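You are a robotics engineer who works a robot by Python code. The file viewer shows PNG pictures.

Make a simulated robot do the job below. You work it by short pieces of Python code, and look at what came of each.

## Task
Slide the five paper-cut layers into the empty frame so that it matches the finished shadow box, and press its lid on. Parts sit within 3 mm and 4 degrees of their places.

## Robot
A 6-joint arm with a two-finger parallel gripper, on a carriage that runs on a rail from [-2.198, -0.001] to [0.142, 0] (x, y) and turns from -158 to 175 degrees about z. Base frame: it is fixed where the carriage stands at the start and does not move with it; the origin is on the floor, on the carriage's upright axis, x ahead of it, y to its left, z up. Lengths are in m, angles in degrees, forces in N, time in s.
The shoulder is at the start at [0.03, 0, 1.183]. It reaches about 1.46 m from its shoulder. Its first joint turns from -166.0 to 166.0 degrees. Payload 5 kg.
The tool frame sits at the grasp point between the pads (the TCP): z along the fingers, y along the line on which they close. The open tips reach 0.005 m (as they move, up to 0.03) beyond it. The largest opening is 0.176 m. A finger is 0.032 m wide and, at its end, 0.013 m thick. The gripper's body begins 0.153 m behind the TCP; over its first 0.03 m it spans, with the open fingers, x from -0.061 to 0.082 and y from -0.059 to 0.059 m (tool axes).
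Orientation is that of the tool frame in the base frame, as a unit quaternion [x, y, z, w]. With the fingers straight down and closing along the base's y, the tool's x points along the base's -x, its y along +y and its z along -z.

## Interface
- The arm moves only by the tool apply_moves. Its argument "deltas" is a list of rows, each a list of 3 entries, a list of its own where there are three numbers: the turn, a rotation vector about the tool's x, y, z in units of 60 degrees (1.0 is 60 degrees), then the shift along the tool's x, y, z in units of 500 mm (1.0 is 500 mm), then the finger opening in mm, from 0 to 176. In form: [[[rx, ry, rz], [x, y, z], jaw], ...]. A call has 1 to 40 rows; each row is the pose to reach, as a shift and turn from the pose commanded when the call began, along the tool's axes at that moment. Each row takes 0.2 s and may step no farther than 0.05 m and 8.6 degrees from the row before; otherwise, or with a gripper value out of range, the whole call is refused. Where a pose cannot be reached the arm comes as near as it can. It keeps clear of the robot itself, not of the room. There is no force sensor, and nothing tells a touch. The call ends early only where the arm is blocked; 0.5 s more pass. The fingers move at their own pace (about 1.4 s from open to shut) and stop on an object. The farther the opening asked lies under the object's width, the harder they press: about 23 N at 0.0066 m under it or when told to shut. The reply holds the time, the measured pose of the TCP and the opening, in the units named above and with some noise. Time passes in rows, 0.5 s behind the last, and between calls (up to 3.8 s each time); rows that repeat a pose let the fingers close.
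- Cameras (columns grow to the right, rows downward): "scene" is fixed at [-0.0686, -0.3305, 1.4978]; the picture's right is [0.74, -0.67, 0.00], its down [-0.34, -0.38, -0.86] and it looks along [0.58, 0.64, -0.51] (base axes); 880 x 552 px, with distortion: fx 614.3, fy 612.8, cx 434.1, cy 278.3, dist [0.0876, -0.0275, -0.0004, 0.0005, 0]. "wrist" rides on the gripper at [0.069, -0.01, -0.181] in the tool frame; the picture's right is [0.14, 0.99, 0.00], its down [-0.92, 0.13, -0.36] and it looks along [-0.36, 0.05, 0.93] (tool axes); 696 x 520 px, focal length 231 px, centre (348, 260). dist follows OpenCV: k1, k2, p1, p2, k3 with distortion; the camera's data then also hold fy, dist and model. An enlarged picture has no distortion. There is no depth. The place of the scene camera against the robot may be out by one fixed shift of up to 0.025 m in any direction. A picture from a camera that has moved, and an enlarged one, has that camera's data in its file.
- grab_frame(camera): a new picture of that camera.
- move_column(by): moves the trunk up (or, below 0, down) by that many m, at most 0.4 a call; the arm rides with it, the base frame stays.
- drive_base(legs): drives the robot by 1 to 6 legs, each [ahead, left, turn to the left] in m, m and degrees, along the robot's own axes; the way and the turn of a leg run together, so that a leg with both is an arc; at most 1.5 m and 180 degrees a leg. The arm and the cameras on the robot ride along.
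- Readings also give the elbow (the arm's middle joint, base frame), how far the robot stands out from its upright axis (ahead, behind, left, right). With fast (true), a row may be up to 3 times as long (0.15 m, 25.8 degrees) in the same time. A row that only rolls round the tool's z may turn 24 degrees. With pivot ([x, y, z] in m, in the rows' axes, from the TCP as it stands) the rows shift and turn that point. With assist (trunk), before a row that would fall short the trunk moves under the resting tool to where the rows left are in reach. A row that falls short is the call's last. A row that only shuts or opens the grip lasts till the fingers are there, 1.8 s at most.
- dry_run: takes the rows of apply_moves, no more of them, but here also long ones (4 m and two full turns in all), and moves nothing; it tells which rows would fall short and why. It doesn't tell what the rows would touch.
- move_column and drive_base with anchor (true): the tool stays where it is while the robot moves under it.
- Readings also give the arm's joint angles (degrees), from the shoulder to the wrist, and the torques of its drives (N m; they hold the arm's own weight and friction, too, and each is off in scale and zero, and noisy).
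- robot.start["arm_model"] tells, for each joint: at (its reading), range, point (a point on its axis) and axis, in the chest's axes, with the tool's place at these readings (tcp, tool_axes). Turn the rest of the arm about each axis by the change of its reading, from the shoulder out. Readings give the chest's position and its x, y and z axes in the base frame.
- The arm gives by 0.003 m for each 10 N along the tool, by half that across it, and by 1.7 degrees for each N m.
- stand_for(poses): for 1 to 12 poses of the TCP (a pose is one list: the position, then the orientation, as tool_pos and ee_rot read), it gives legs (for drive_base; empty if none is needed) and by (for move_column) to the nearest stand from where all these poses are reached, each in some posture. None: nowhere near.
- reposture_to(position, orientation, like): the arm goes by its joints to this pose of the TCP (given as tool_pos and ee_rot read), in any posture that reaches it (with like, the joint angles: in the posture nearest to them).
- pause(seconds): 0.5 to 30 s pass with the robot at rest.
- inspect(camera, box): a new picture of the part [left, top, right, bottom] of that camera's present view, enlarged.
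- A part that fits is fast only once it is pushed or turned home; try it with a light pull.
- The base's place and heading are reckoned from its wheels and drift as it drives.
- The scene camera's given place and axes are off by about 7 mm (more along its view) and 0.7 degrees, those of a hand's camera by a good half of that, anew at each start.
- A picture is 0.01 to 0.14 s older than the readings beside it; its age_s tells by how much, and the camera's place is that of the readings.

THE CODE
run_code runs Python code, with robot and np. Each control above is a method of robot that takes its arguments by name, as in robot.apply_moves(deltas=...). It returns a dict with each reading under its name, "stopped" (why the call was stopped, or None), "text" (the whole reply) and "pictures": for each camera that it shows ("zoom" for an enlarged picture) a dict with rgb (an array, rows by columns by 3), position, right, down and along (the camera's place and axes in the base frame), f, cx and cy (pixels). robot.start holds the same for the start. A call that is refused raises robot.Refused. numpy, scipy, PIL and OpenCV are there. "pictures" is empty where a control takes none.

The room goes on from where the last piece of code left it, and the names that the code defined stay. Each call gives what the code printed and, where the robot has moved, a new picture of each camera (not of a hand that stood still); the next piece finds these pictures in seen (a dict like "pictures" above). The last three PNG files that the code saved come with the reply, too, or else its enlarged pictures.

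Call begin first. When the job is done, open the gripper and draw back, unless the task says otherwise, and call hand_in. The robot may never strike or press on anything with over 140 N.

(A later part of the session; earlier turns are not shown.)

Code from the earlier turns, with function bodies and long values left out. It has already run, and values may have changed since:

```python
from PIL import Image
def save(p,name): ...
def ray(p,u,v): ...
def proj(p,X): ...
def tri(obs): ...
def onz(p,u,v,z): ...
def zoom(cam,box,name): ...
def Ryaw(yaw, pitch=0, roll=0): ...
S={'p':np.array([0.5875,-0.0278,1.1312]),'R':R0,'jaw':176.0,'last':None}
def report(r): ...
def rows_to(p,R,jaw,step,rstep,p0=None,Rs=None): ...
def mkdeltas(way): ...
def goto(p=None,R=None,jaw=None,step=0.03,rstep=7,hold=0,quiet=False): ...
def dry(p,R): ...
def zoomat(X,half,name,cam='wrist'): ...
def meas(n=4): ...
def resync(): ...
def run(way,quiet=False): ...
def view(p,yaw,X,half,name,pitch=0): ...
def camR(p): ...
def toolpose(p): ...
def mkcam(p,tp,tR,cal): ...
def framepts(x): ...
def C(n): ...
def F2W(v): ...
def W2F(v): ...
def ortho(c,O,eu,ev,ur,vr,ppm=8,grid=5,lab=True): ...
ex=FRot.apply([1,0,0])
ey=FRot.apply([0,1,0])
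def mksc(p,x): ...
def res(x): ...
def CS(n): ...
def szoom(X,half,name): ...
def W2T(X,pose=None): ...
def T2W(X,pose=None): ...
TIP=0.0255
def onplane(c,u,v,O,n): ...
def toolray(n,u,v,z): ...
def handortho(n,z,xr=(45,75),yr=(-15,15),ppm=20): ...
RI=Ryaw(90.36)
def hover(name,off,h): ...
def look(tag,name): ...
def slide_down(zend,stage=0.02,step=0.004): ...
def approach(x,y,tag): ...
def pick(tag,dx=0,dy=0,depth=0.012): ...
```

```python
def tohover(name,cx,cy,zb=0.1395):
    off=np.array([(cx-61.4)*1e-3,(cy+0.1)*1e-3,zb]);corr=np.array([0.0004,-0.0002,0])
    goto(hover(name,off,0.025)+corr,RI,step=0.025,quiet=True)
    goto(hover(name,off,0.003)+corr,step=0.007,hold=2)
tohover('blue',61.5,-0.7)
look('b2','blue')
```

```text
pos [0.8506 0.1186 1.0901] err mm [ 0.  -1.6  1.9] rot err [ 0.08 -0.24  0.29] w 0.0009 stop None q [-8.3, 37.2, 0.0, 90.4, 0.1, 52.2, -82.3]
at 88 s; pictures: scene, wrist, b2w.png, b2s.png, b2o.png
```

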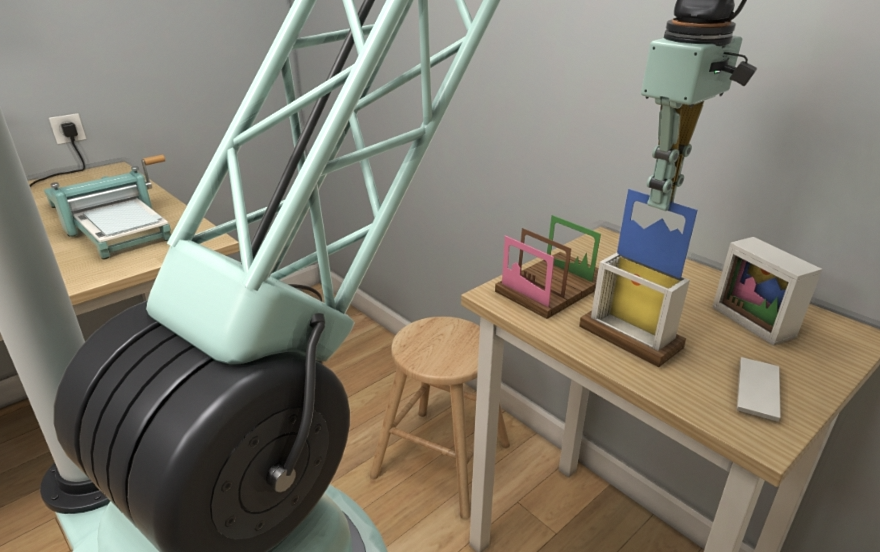

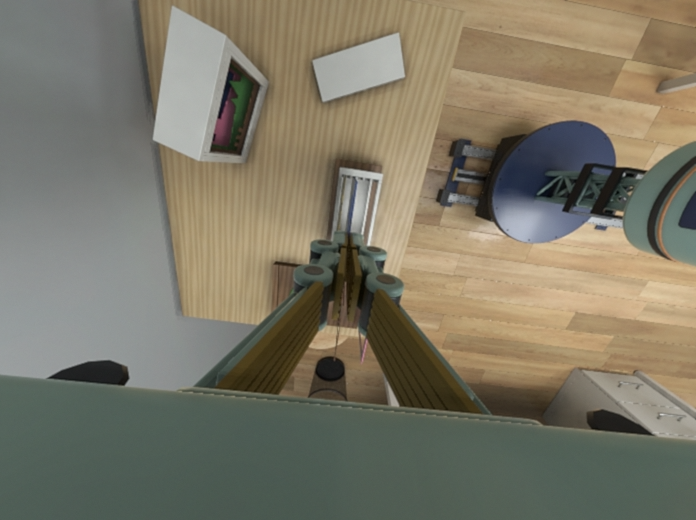

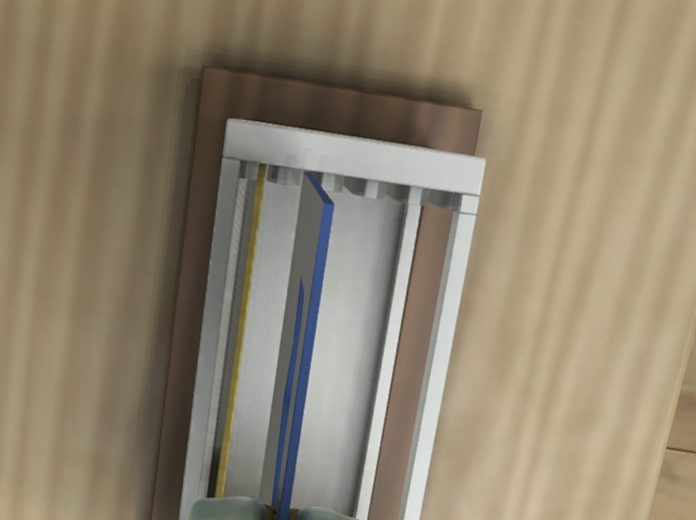

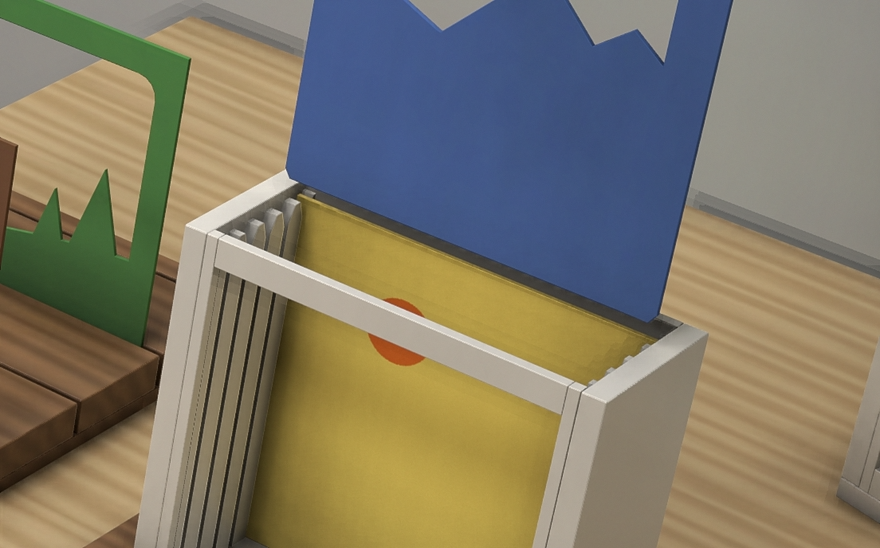

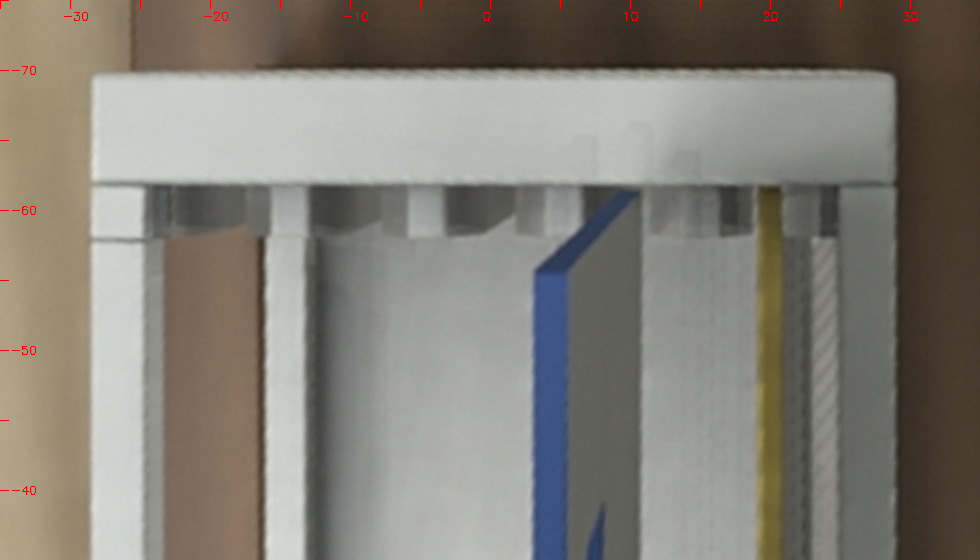

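```python
def enter(dx=0,dy=0):
    goto(S['p']+[dx,dy,-0.002],step=0.002,quiet=True)
    r=goto(S['p']+[0,0,-0.008],step=0.001,quiet=True);print(r['joint torques'],np.round((np.array(r['tool_pos'])-S['p'])*1000,1))
    r=goto(S['p']+[0,0,-0.012],step=0.0015,hold=1);print(r['joint torques'])
enter()
look('b3','blue')
```

```text
[0.46, -67.01, -0.84, -20.76, -0.02, -0.33, 0.24] [ 0.4 -0.9  1.2]
pos [0.8511 0.1201 1.0668] err mm [ 0.5 -0.1  0.6] rot err [ 0.08 -0.24  0.29] w 0.0009 stop None q [-8.3, 38.2, 0.0, 91.4, 0.1, 50.2, -82.3]
[0.25, -65.79, -0.52, -20.82, -0.07, -0.49, 0.29]
at 92 s; pictures: scene, wrist, b3w.png, b3s.png, b3o.png
```

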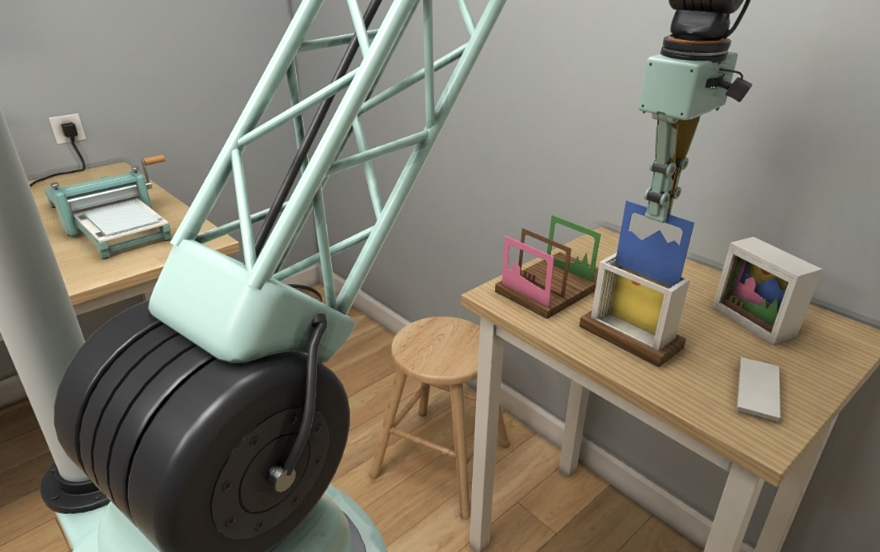

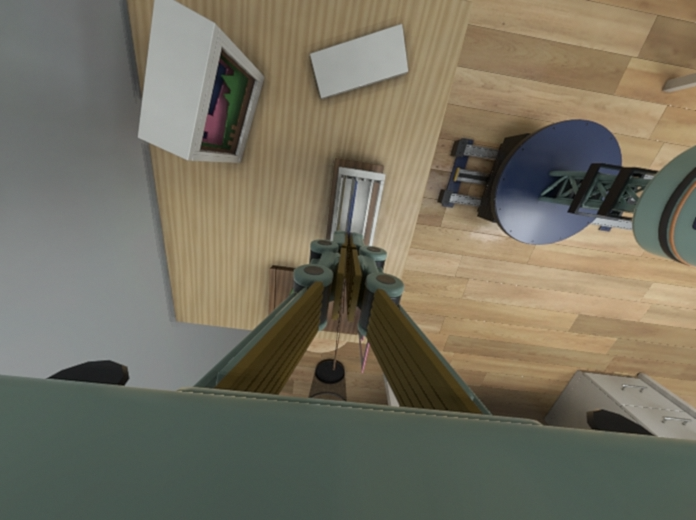

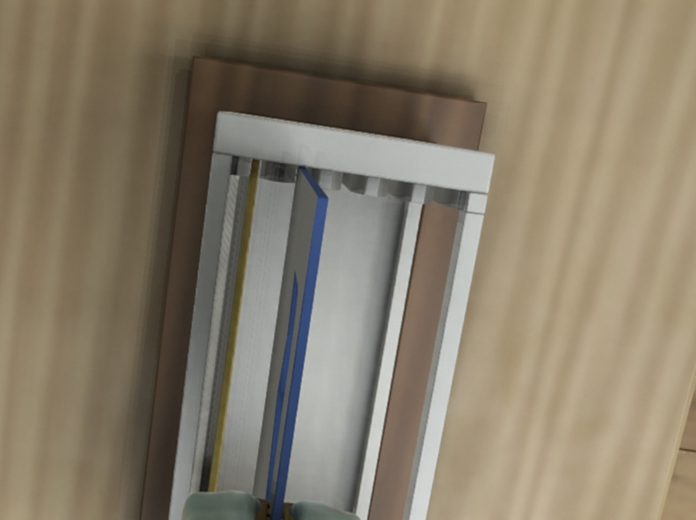

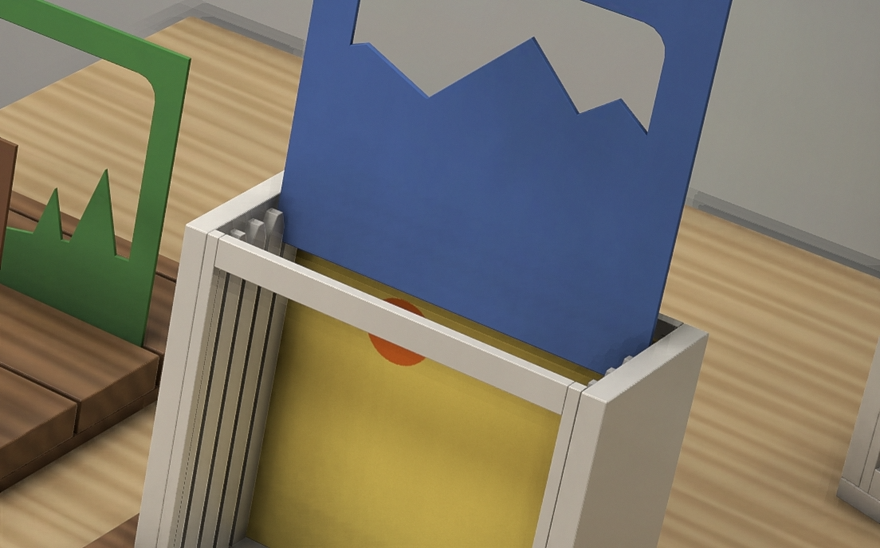

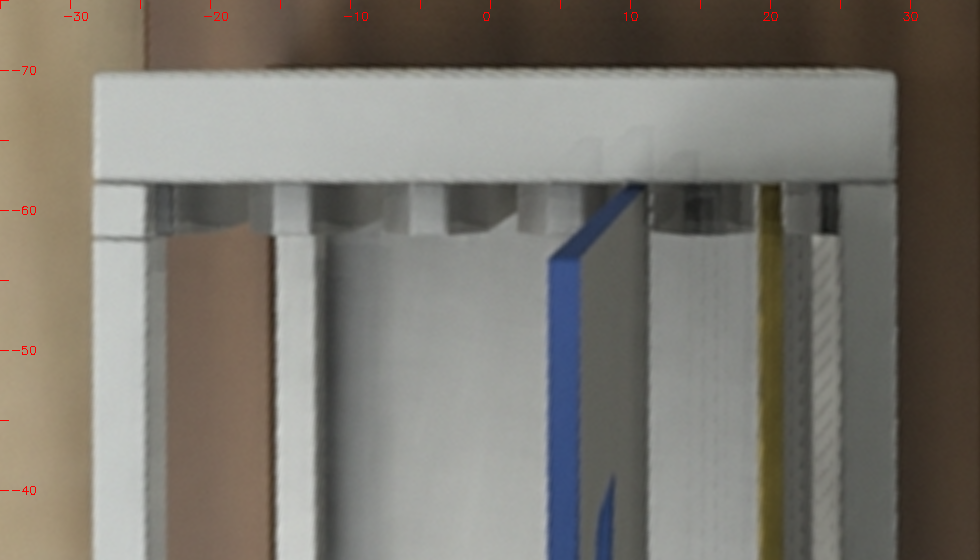

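```python
def finish(tag):
    slide_down(0.973)
    assert abs(S['p'][2]-0.973)<1e-4
    goto(jaw=10,hold=2,quiet=True)
    goto(S['p']+[0,0,0.04],step=0.01,hold=1)
    zoomat(F2W([0,0,0.0]),95,tag+'w')
    szoom(F2W([0,0,-0.06]),100,tag+'s')
finish('b4')
```

```text
1.0462 [ 0.2 -0.3 -0.7] [0.37, -68.37, -0.71, -20.2, -0.24, -0.19, 0.27] 0.0009
1.0262 [-0.4  0.1  0.6] [0.08, -67.75, -0.74, -19.33, -0.05, -0.44, 0.27] 0.0009
1.0062 [ 0.7 -1.   1.1] [0.02, -69.85, -0.56, -19.53, -0.1, -0.33, 0.28] 0.0009
0.9862 [ 0.4 -1.5  0.6] [0.29, -70.11, -1.04, -18.37, -0.1, -0.39, 0.31] 0.0009
0.973 [ 0.1 -2.3 -0.3] [0.04, -70.09, -0.8, -18.09, -0.17, -0.25, 0.25] 0.0009
pos [0.8504 0.1202 1.0148] err mm [-0.2 -0.   1.8] rot err [ 0.08 -0.24  0.13] w 0.0101 stop None q [-8.3, 41.0, 0.0, 93.4, 0.1, 45.4, -82.2]
at 101 s; pictures: scene, wrist, b4w.png, b4s.png
```

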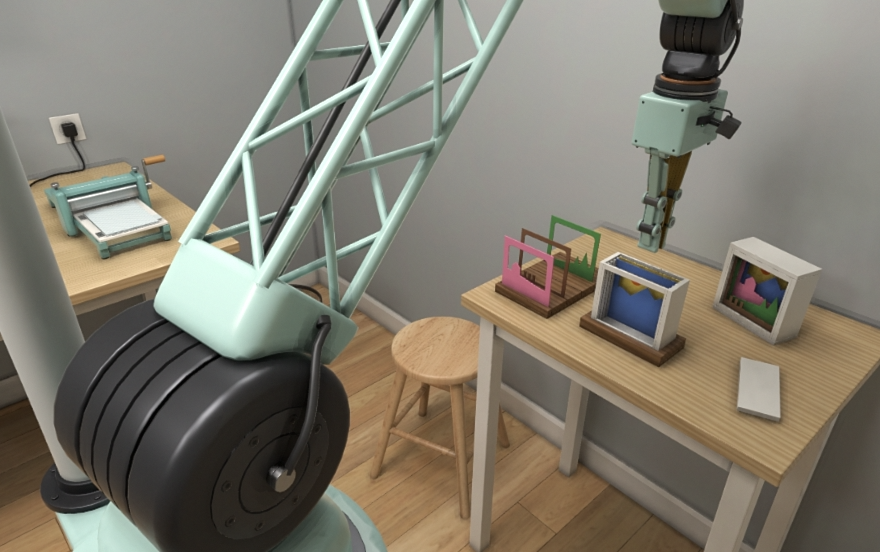

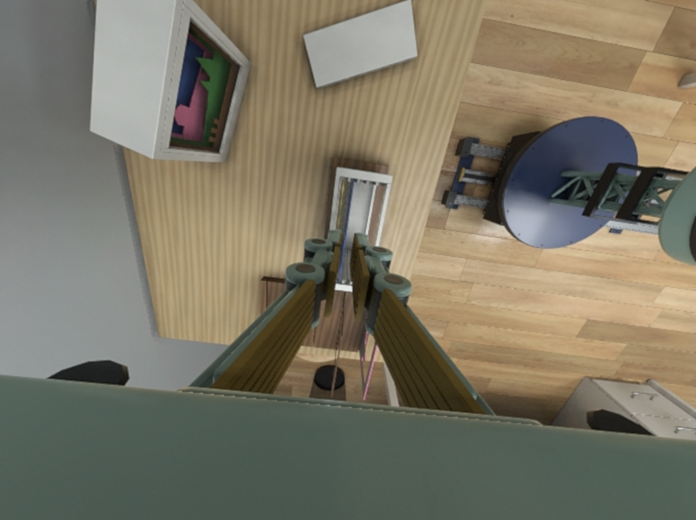

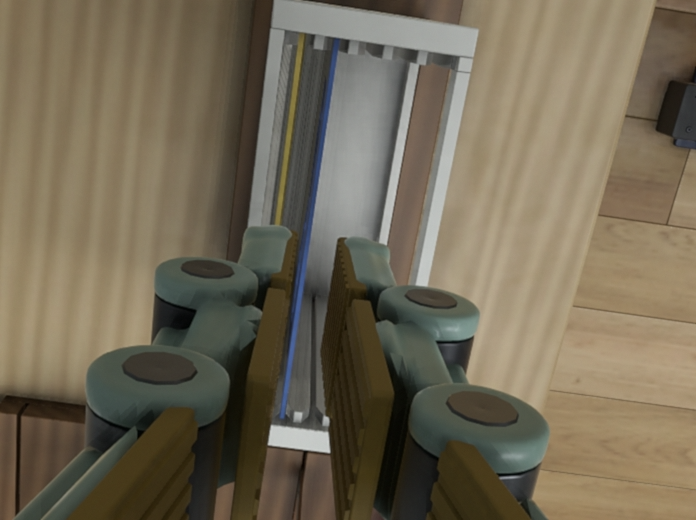

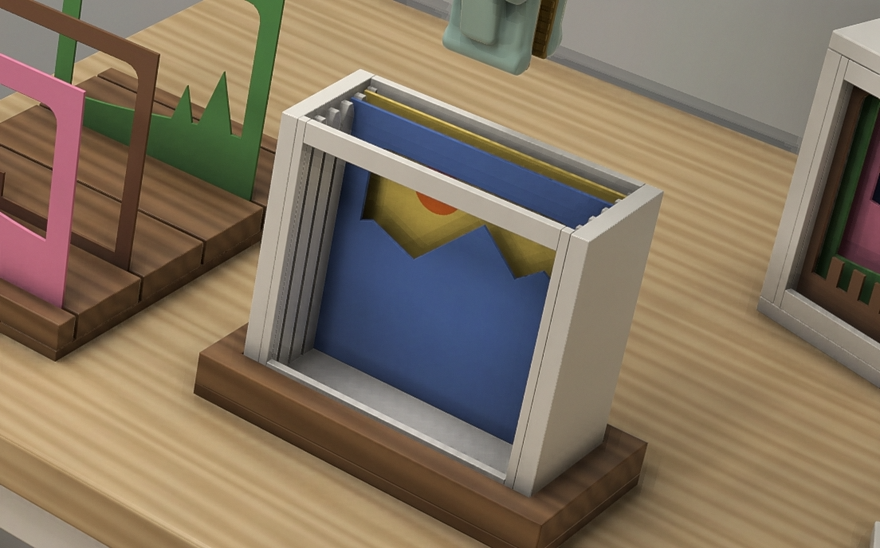

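```python
approach(0.7826,0.3306,'p0')
```

```text
pos [0.7835 0.3298 0.9629] err mm [ 0.9 -0.8  0.9] rot err [ 0.08 -0.08  0.04] w 0.0161 stop None q [-23.7, 43.6, 0.0, 95.7, 0.1, 40.6, -66.8]
at 105 s; pictures: scene, wrist, p0a.png, p0b.png, o1.png
```

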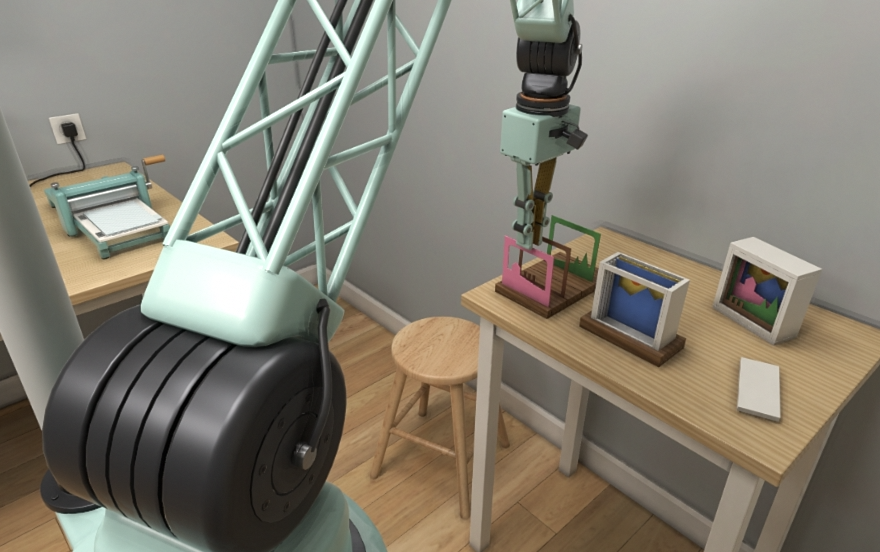

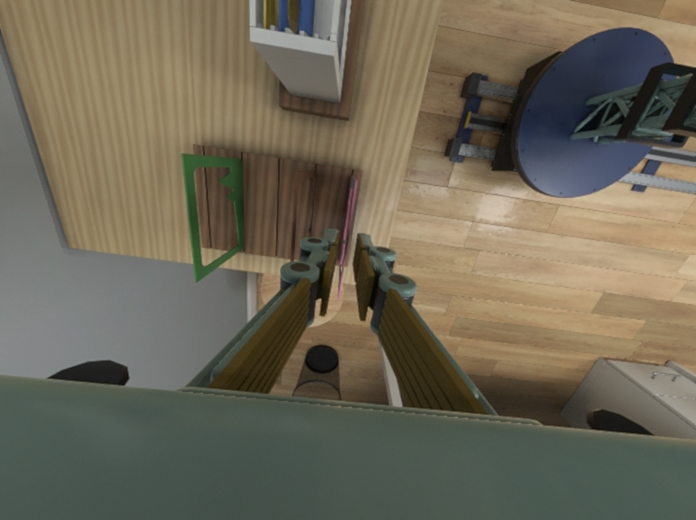

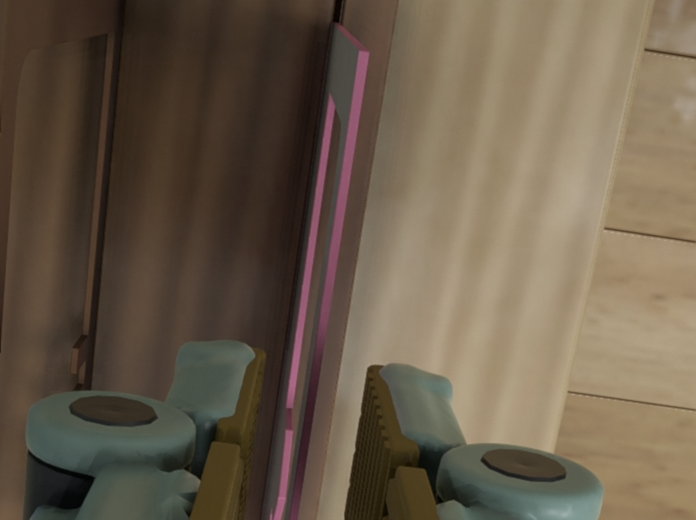

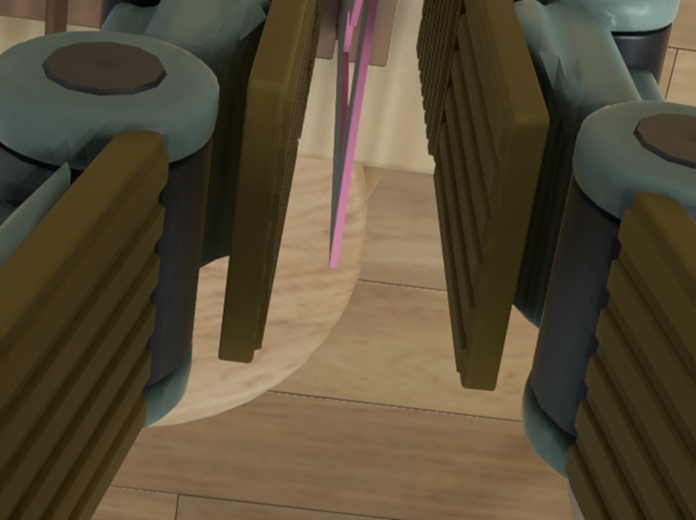

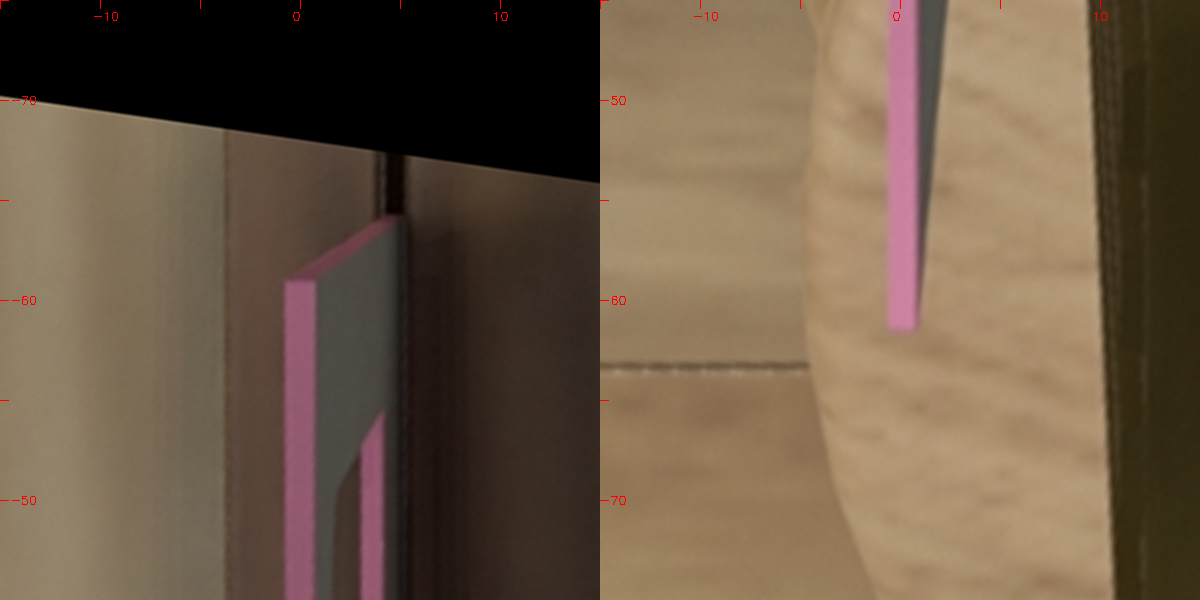

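```python
pick('p1',dx=0.0007,dy=0.0001)
```

```text
pos [0.7839 0.3305 0.9461] err mm [ 0.6 -0.2  2.1] rot err [ 0.08 -0.24 -0.13] w 0.0016 stop None q [-23.7, 44.7, 0.0, 96.0, 0.0, 39.0, -66.6]
pos [0.7834 0.3291 1.1119] err mm [ 0.1 -1.6  1.9] rot err [ 0.16 -0.16 -0.05] w 0.0012 stop None q [-23.7, 35.6, 0.0, 90.5, 0.0, 53.7, -66.8]
at 111 s; pictures: scene, wrist, p1w.png, p1s.png, o1.png
```

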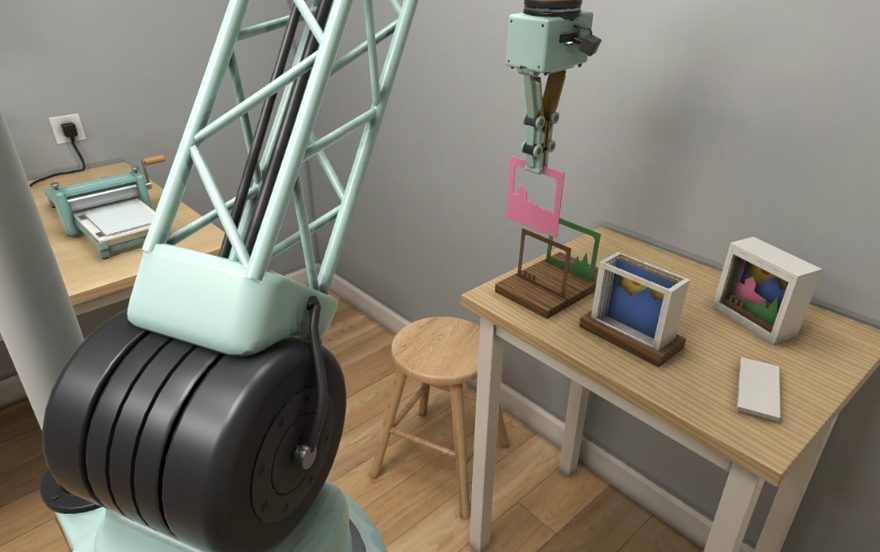

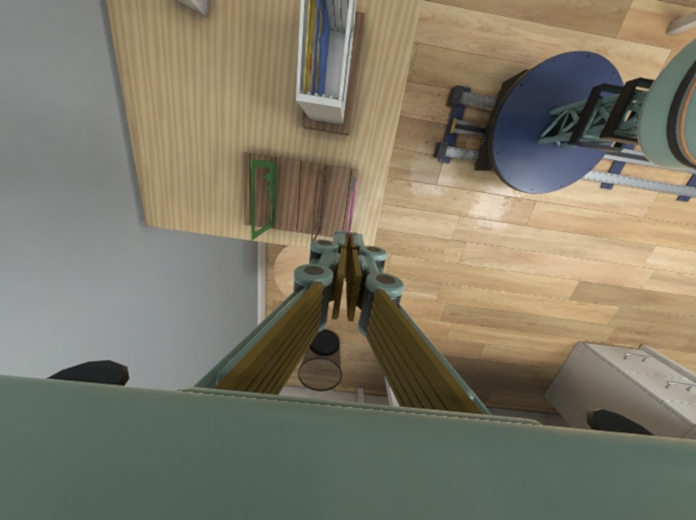

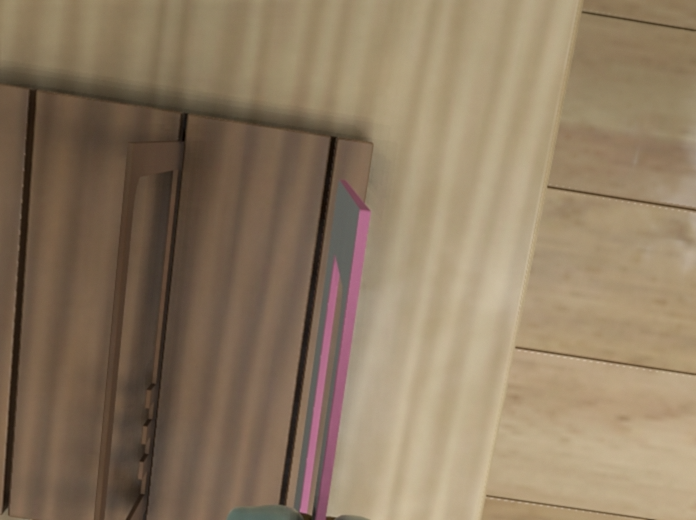

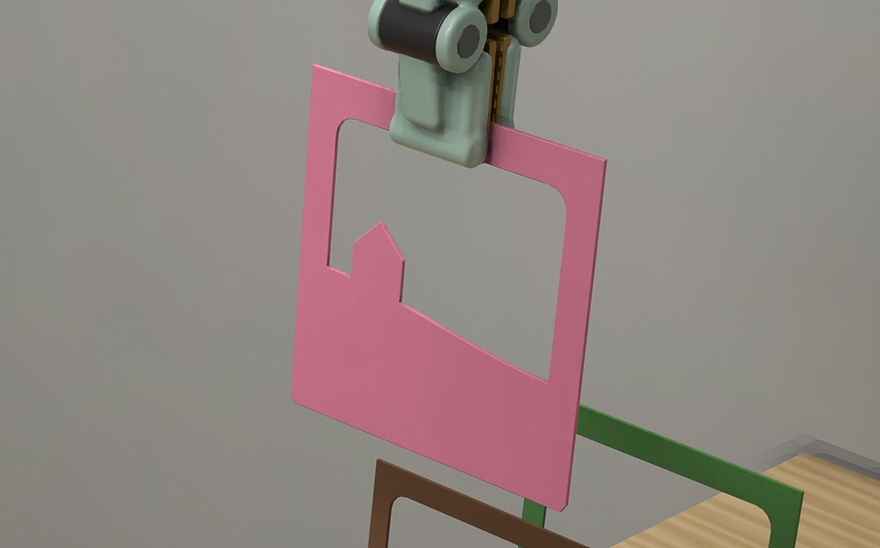

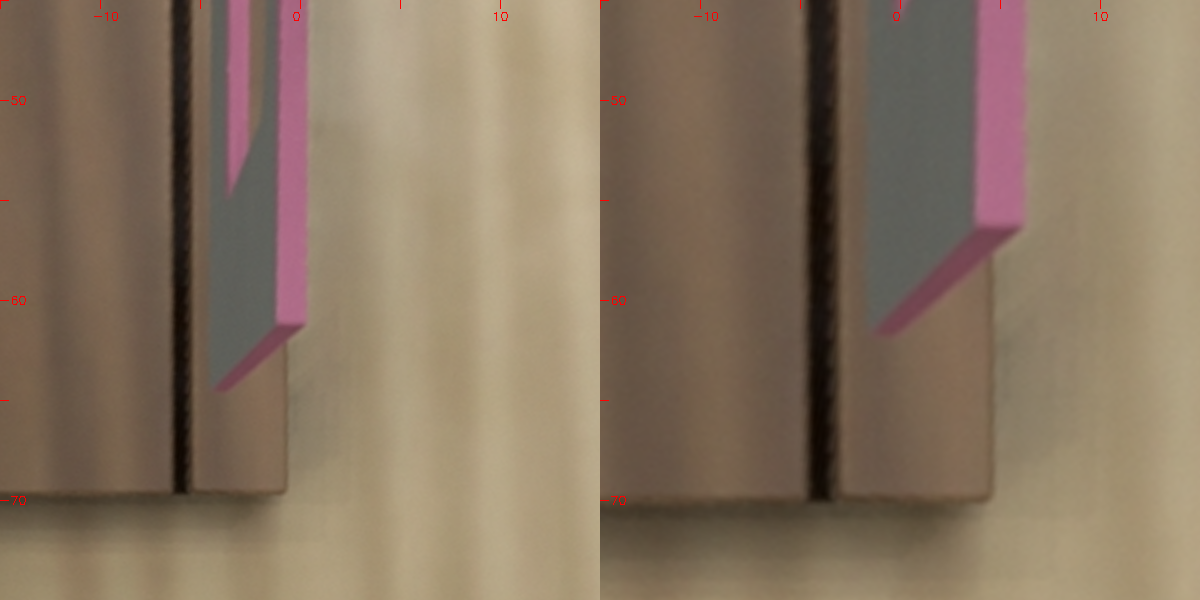

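```python
tohover('pink',61.8,-0.8)
look('p2','pink')
```

```text
pos [0.8402 0.1205 1.0882] err mm [-0.5  0.   0. ] rot err [ 0.   -0.32 -0.04] w 0.0012 stop None q [-8.4, 36.4, 0.0, 92.0, 0.1, 51.3, -82.1]
at 114 s; pictures: scene, wrist, p2w.png, p2s.png, p2o.png
```

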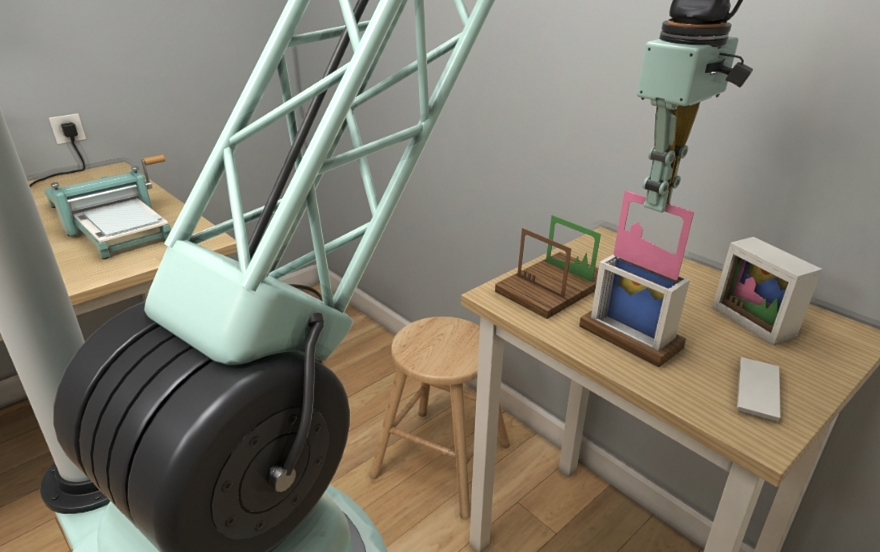

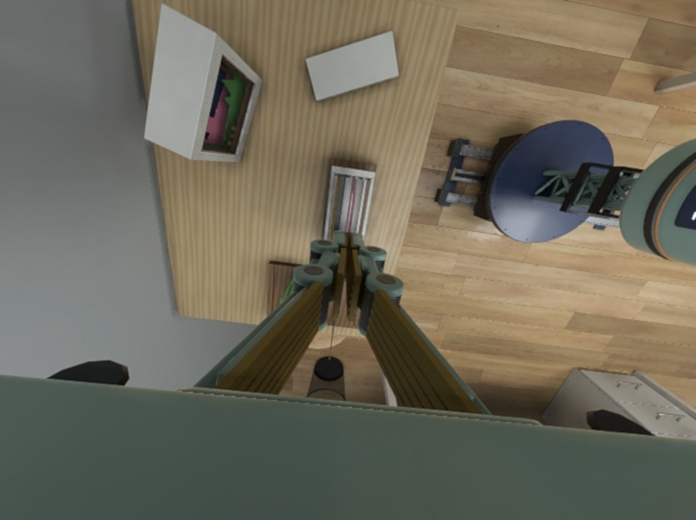

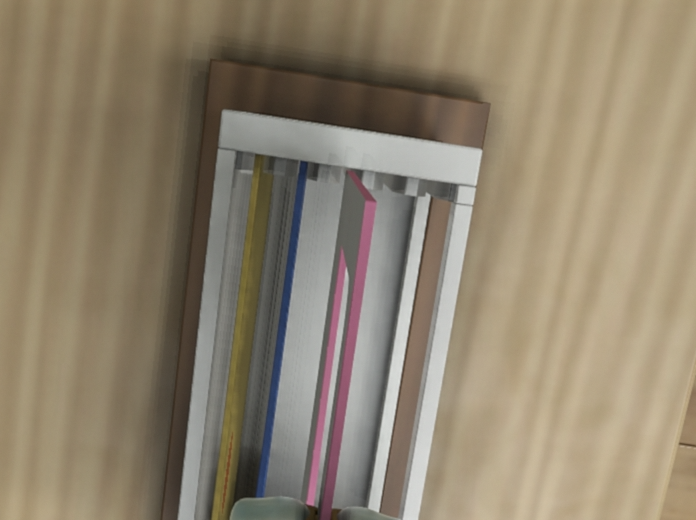

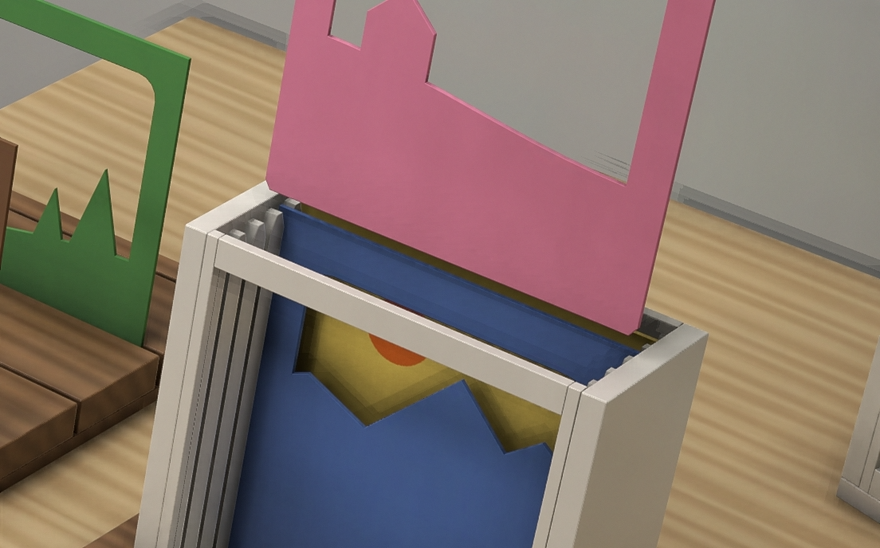

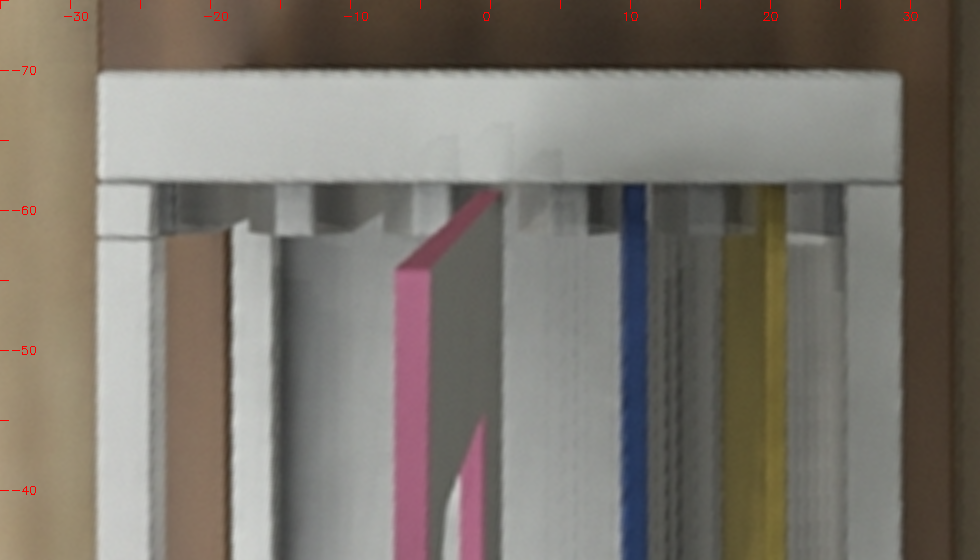

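```python
enter(dx=0.0003)
look('p3','pink')
```

```text
[-0.28, -66.08, -0.78, -20.24, -0.18, -0.39, 0.35] [0.2 1.7 0.2]
pos [0.8415 0.12   1.0654] err mm [ 0.5 -0.5 -0.8] rot err [ 0.08 -0.24 -0.04] w 0.0012 stop None q [-8.3, 37.6, 0.0, 92.8, 0.2, 49.4, -82.2]
[0.51, -66.04, -0.55, -20.83, -0.07, -0.36, 0.36]
at 119 s; pictures: scene, wrist, p3w.png, p3s.png, p3o.png
```

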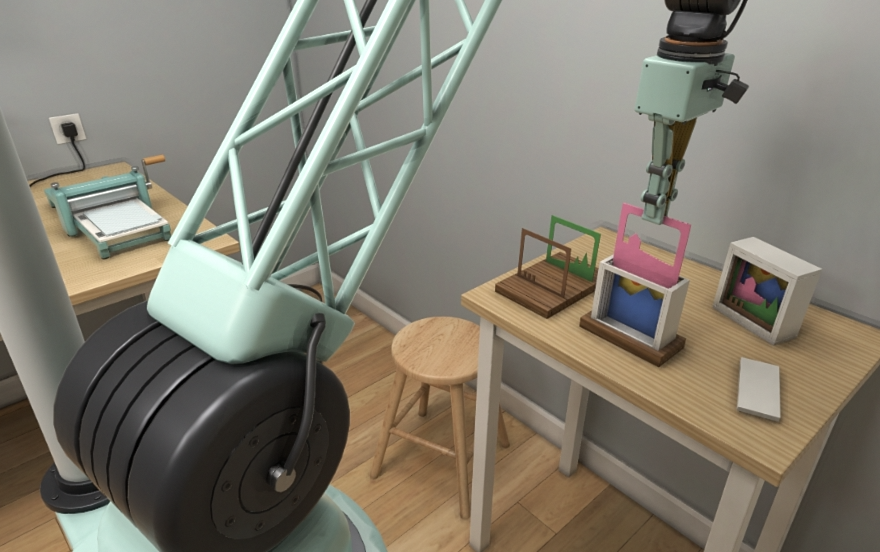

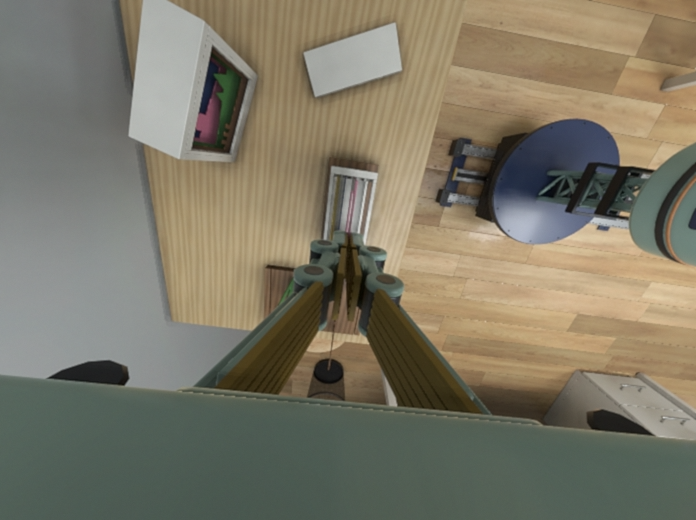

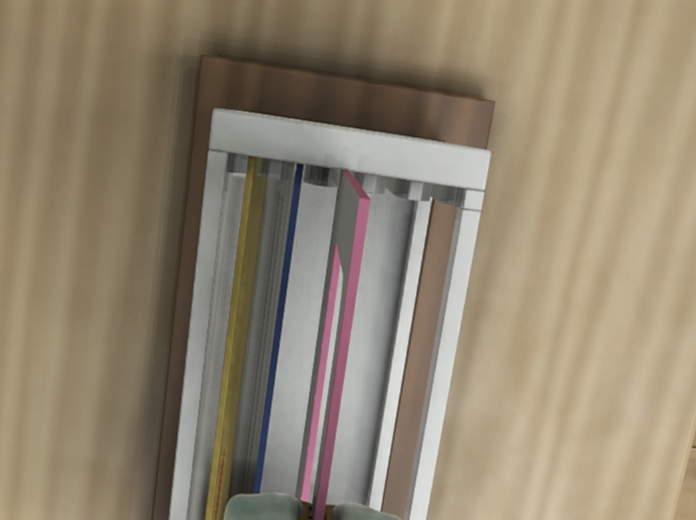

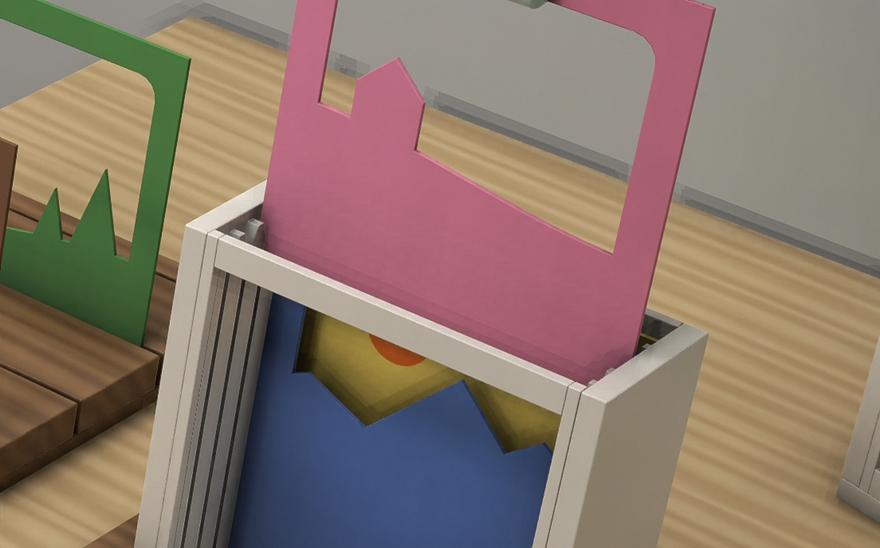

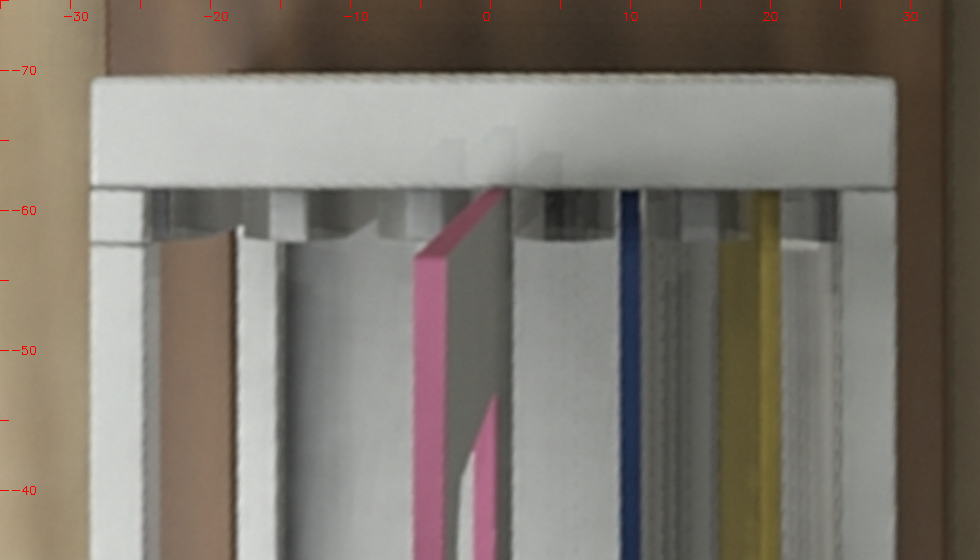

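```python
finish('p4')
```

```text
1.0462 [0.7 0.7 0.3] [-0.51, -67.81, -0.57, -20.37, -0.12, -0.26, 0.32] 0.0012
1.0262 [ 0.  -0.1 -1.1] [0.24, -66.79, -0.59, -19.49, -0.06, -0.29, 0.29] 0.0012
1.0062 [ 0.6 -0.3  0.8] [0.27, -67.49, -0.45, -19.08, -0.13, -0.38, 0.3] 0.0012
0.9862 [ 0.3 -0.3  1.3] [-0.06, -67.96, -0.25, -18.12, -0.01, -0.45, 0.28] 0.0012
0.973 [0.6 0.6 0. ] [0.21, -70.01, -0.48, -18.35, -0.12, -0.26, 0.24] 0.0012
pos [0.842  0.1197 1.0139] err mm [ 1.  -0.8  0.9] rot err [ 0.08 -0.4  -0.04] w 0.0099 stop None q [-8.4, 40.3, 0.0, 94.9, 0.1, 44.5, -82.1]
at 128 s; pictures: scene, wrist, p4w.png, p4s.png
```

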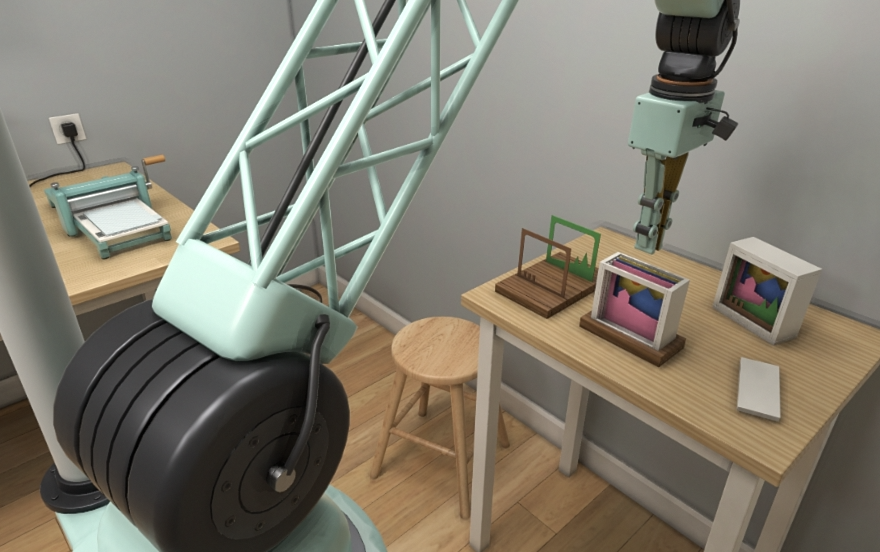

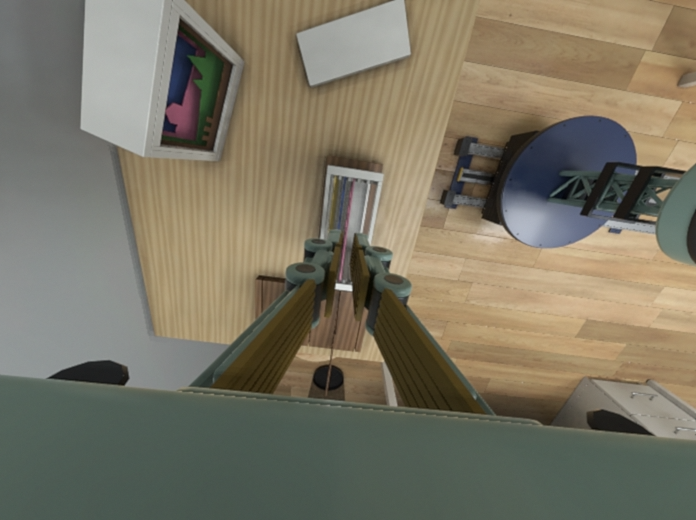

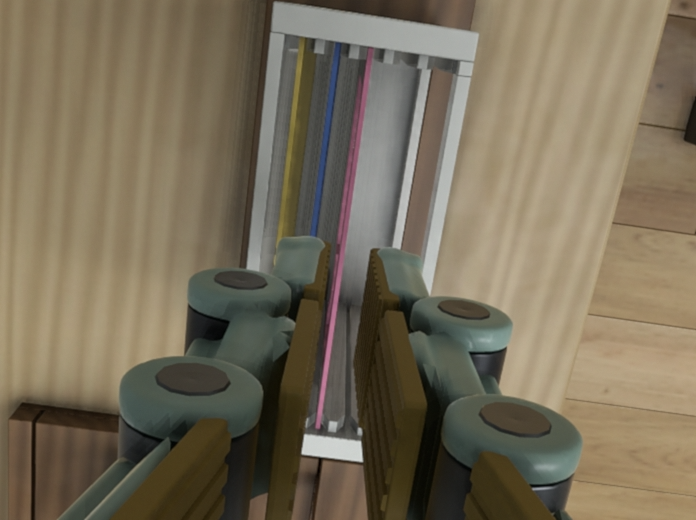

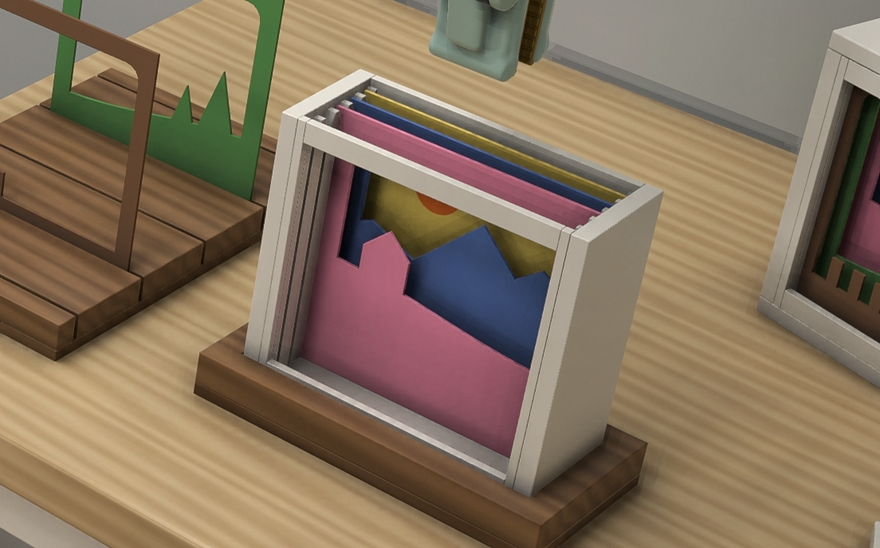

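```python
approach(0.9292,0.3313,'g0')
```

```text
pos [0.931  0.3313 0.9614] err mm [ 1.8  0.  -0.6] rot err [ 0.   -0.32 -0.05] w 0.0161 stop None q [-20.2, 53.5, 0.0, 72.2, 0.0, 54.0, -70.2]
at 132 s; pictures: scene, wrist, g0a.png, g0b.png, o1.png
```

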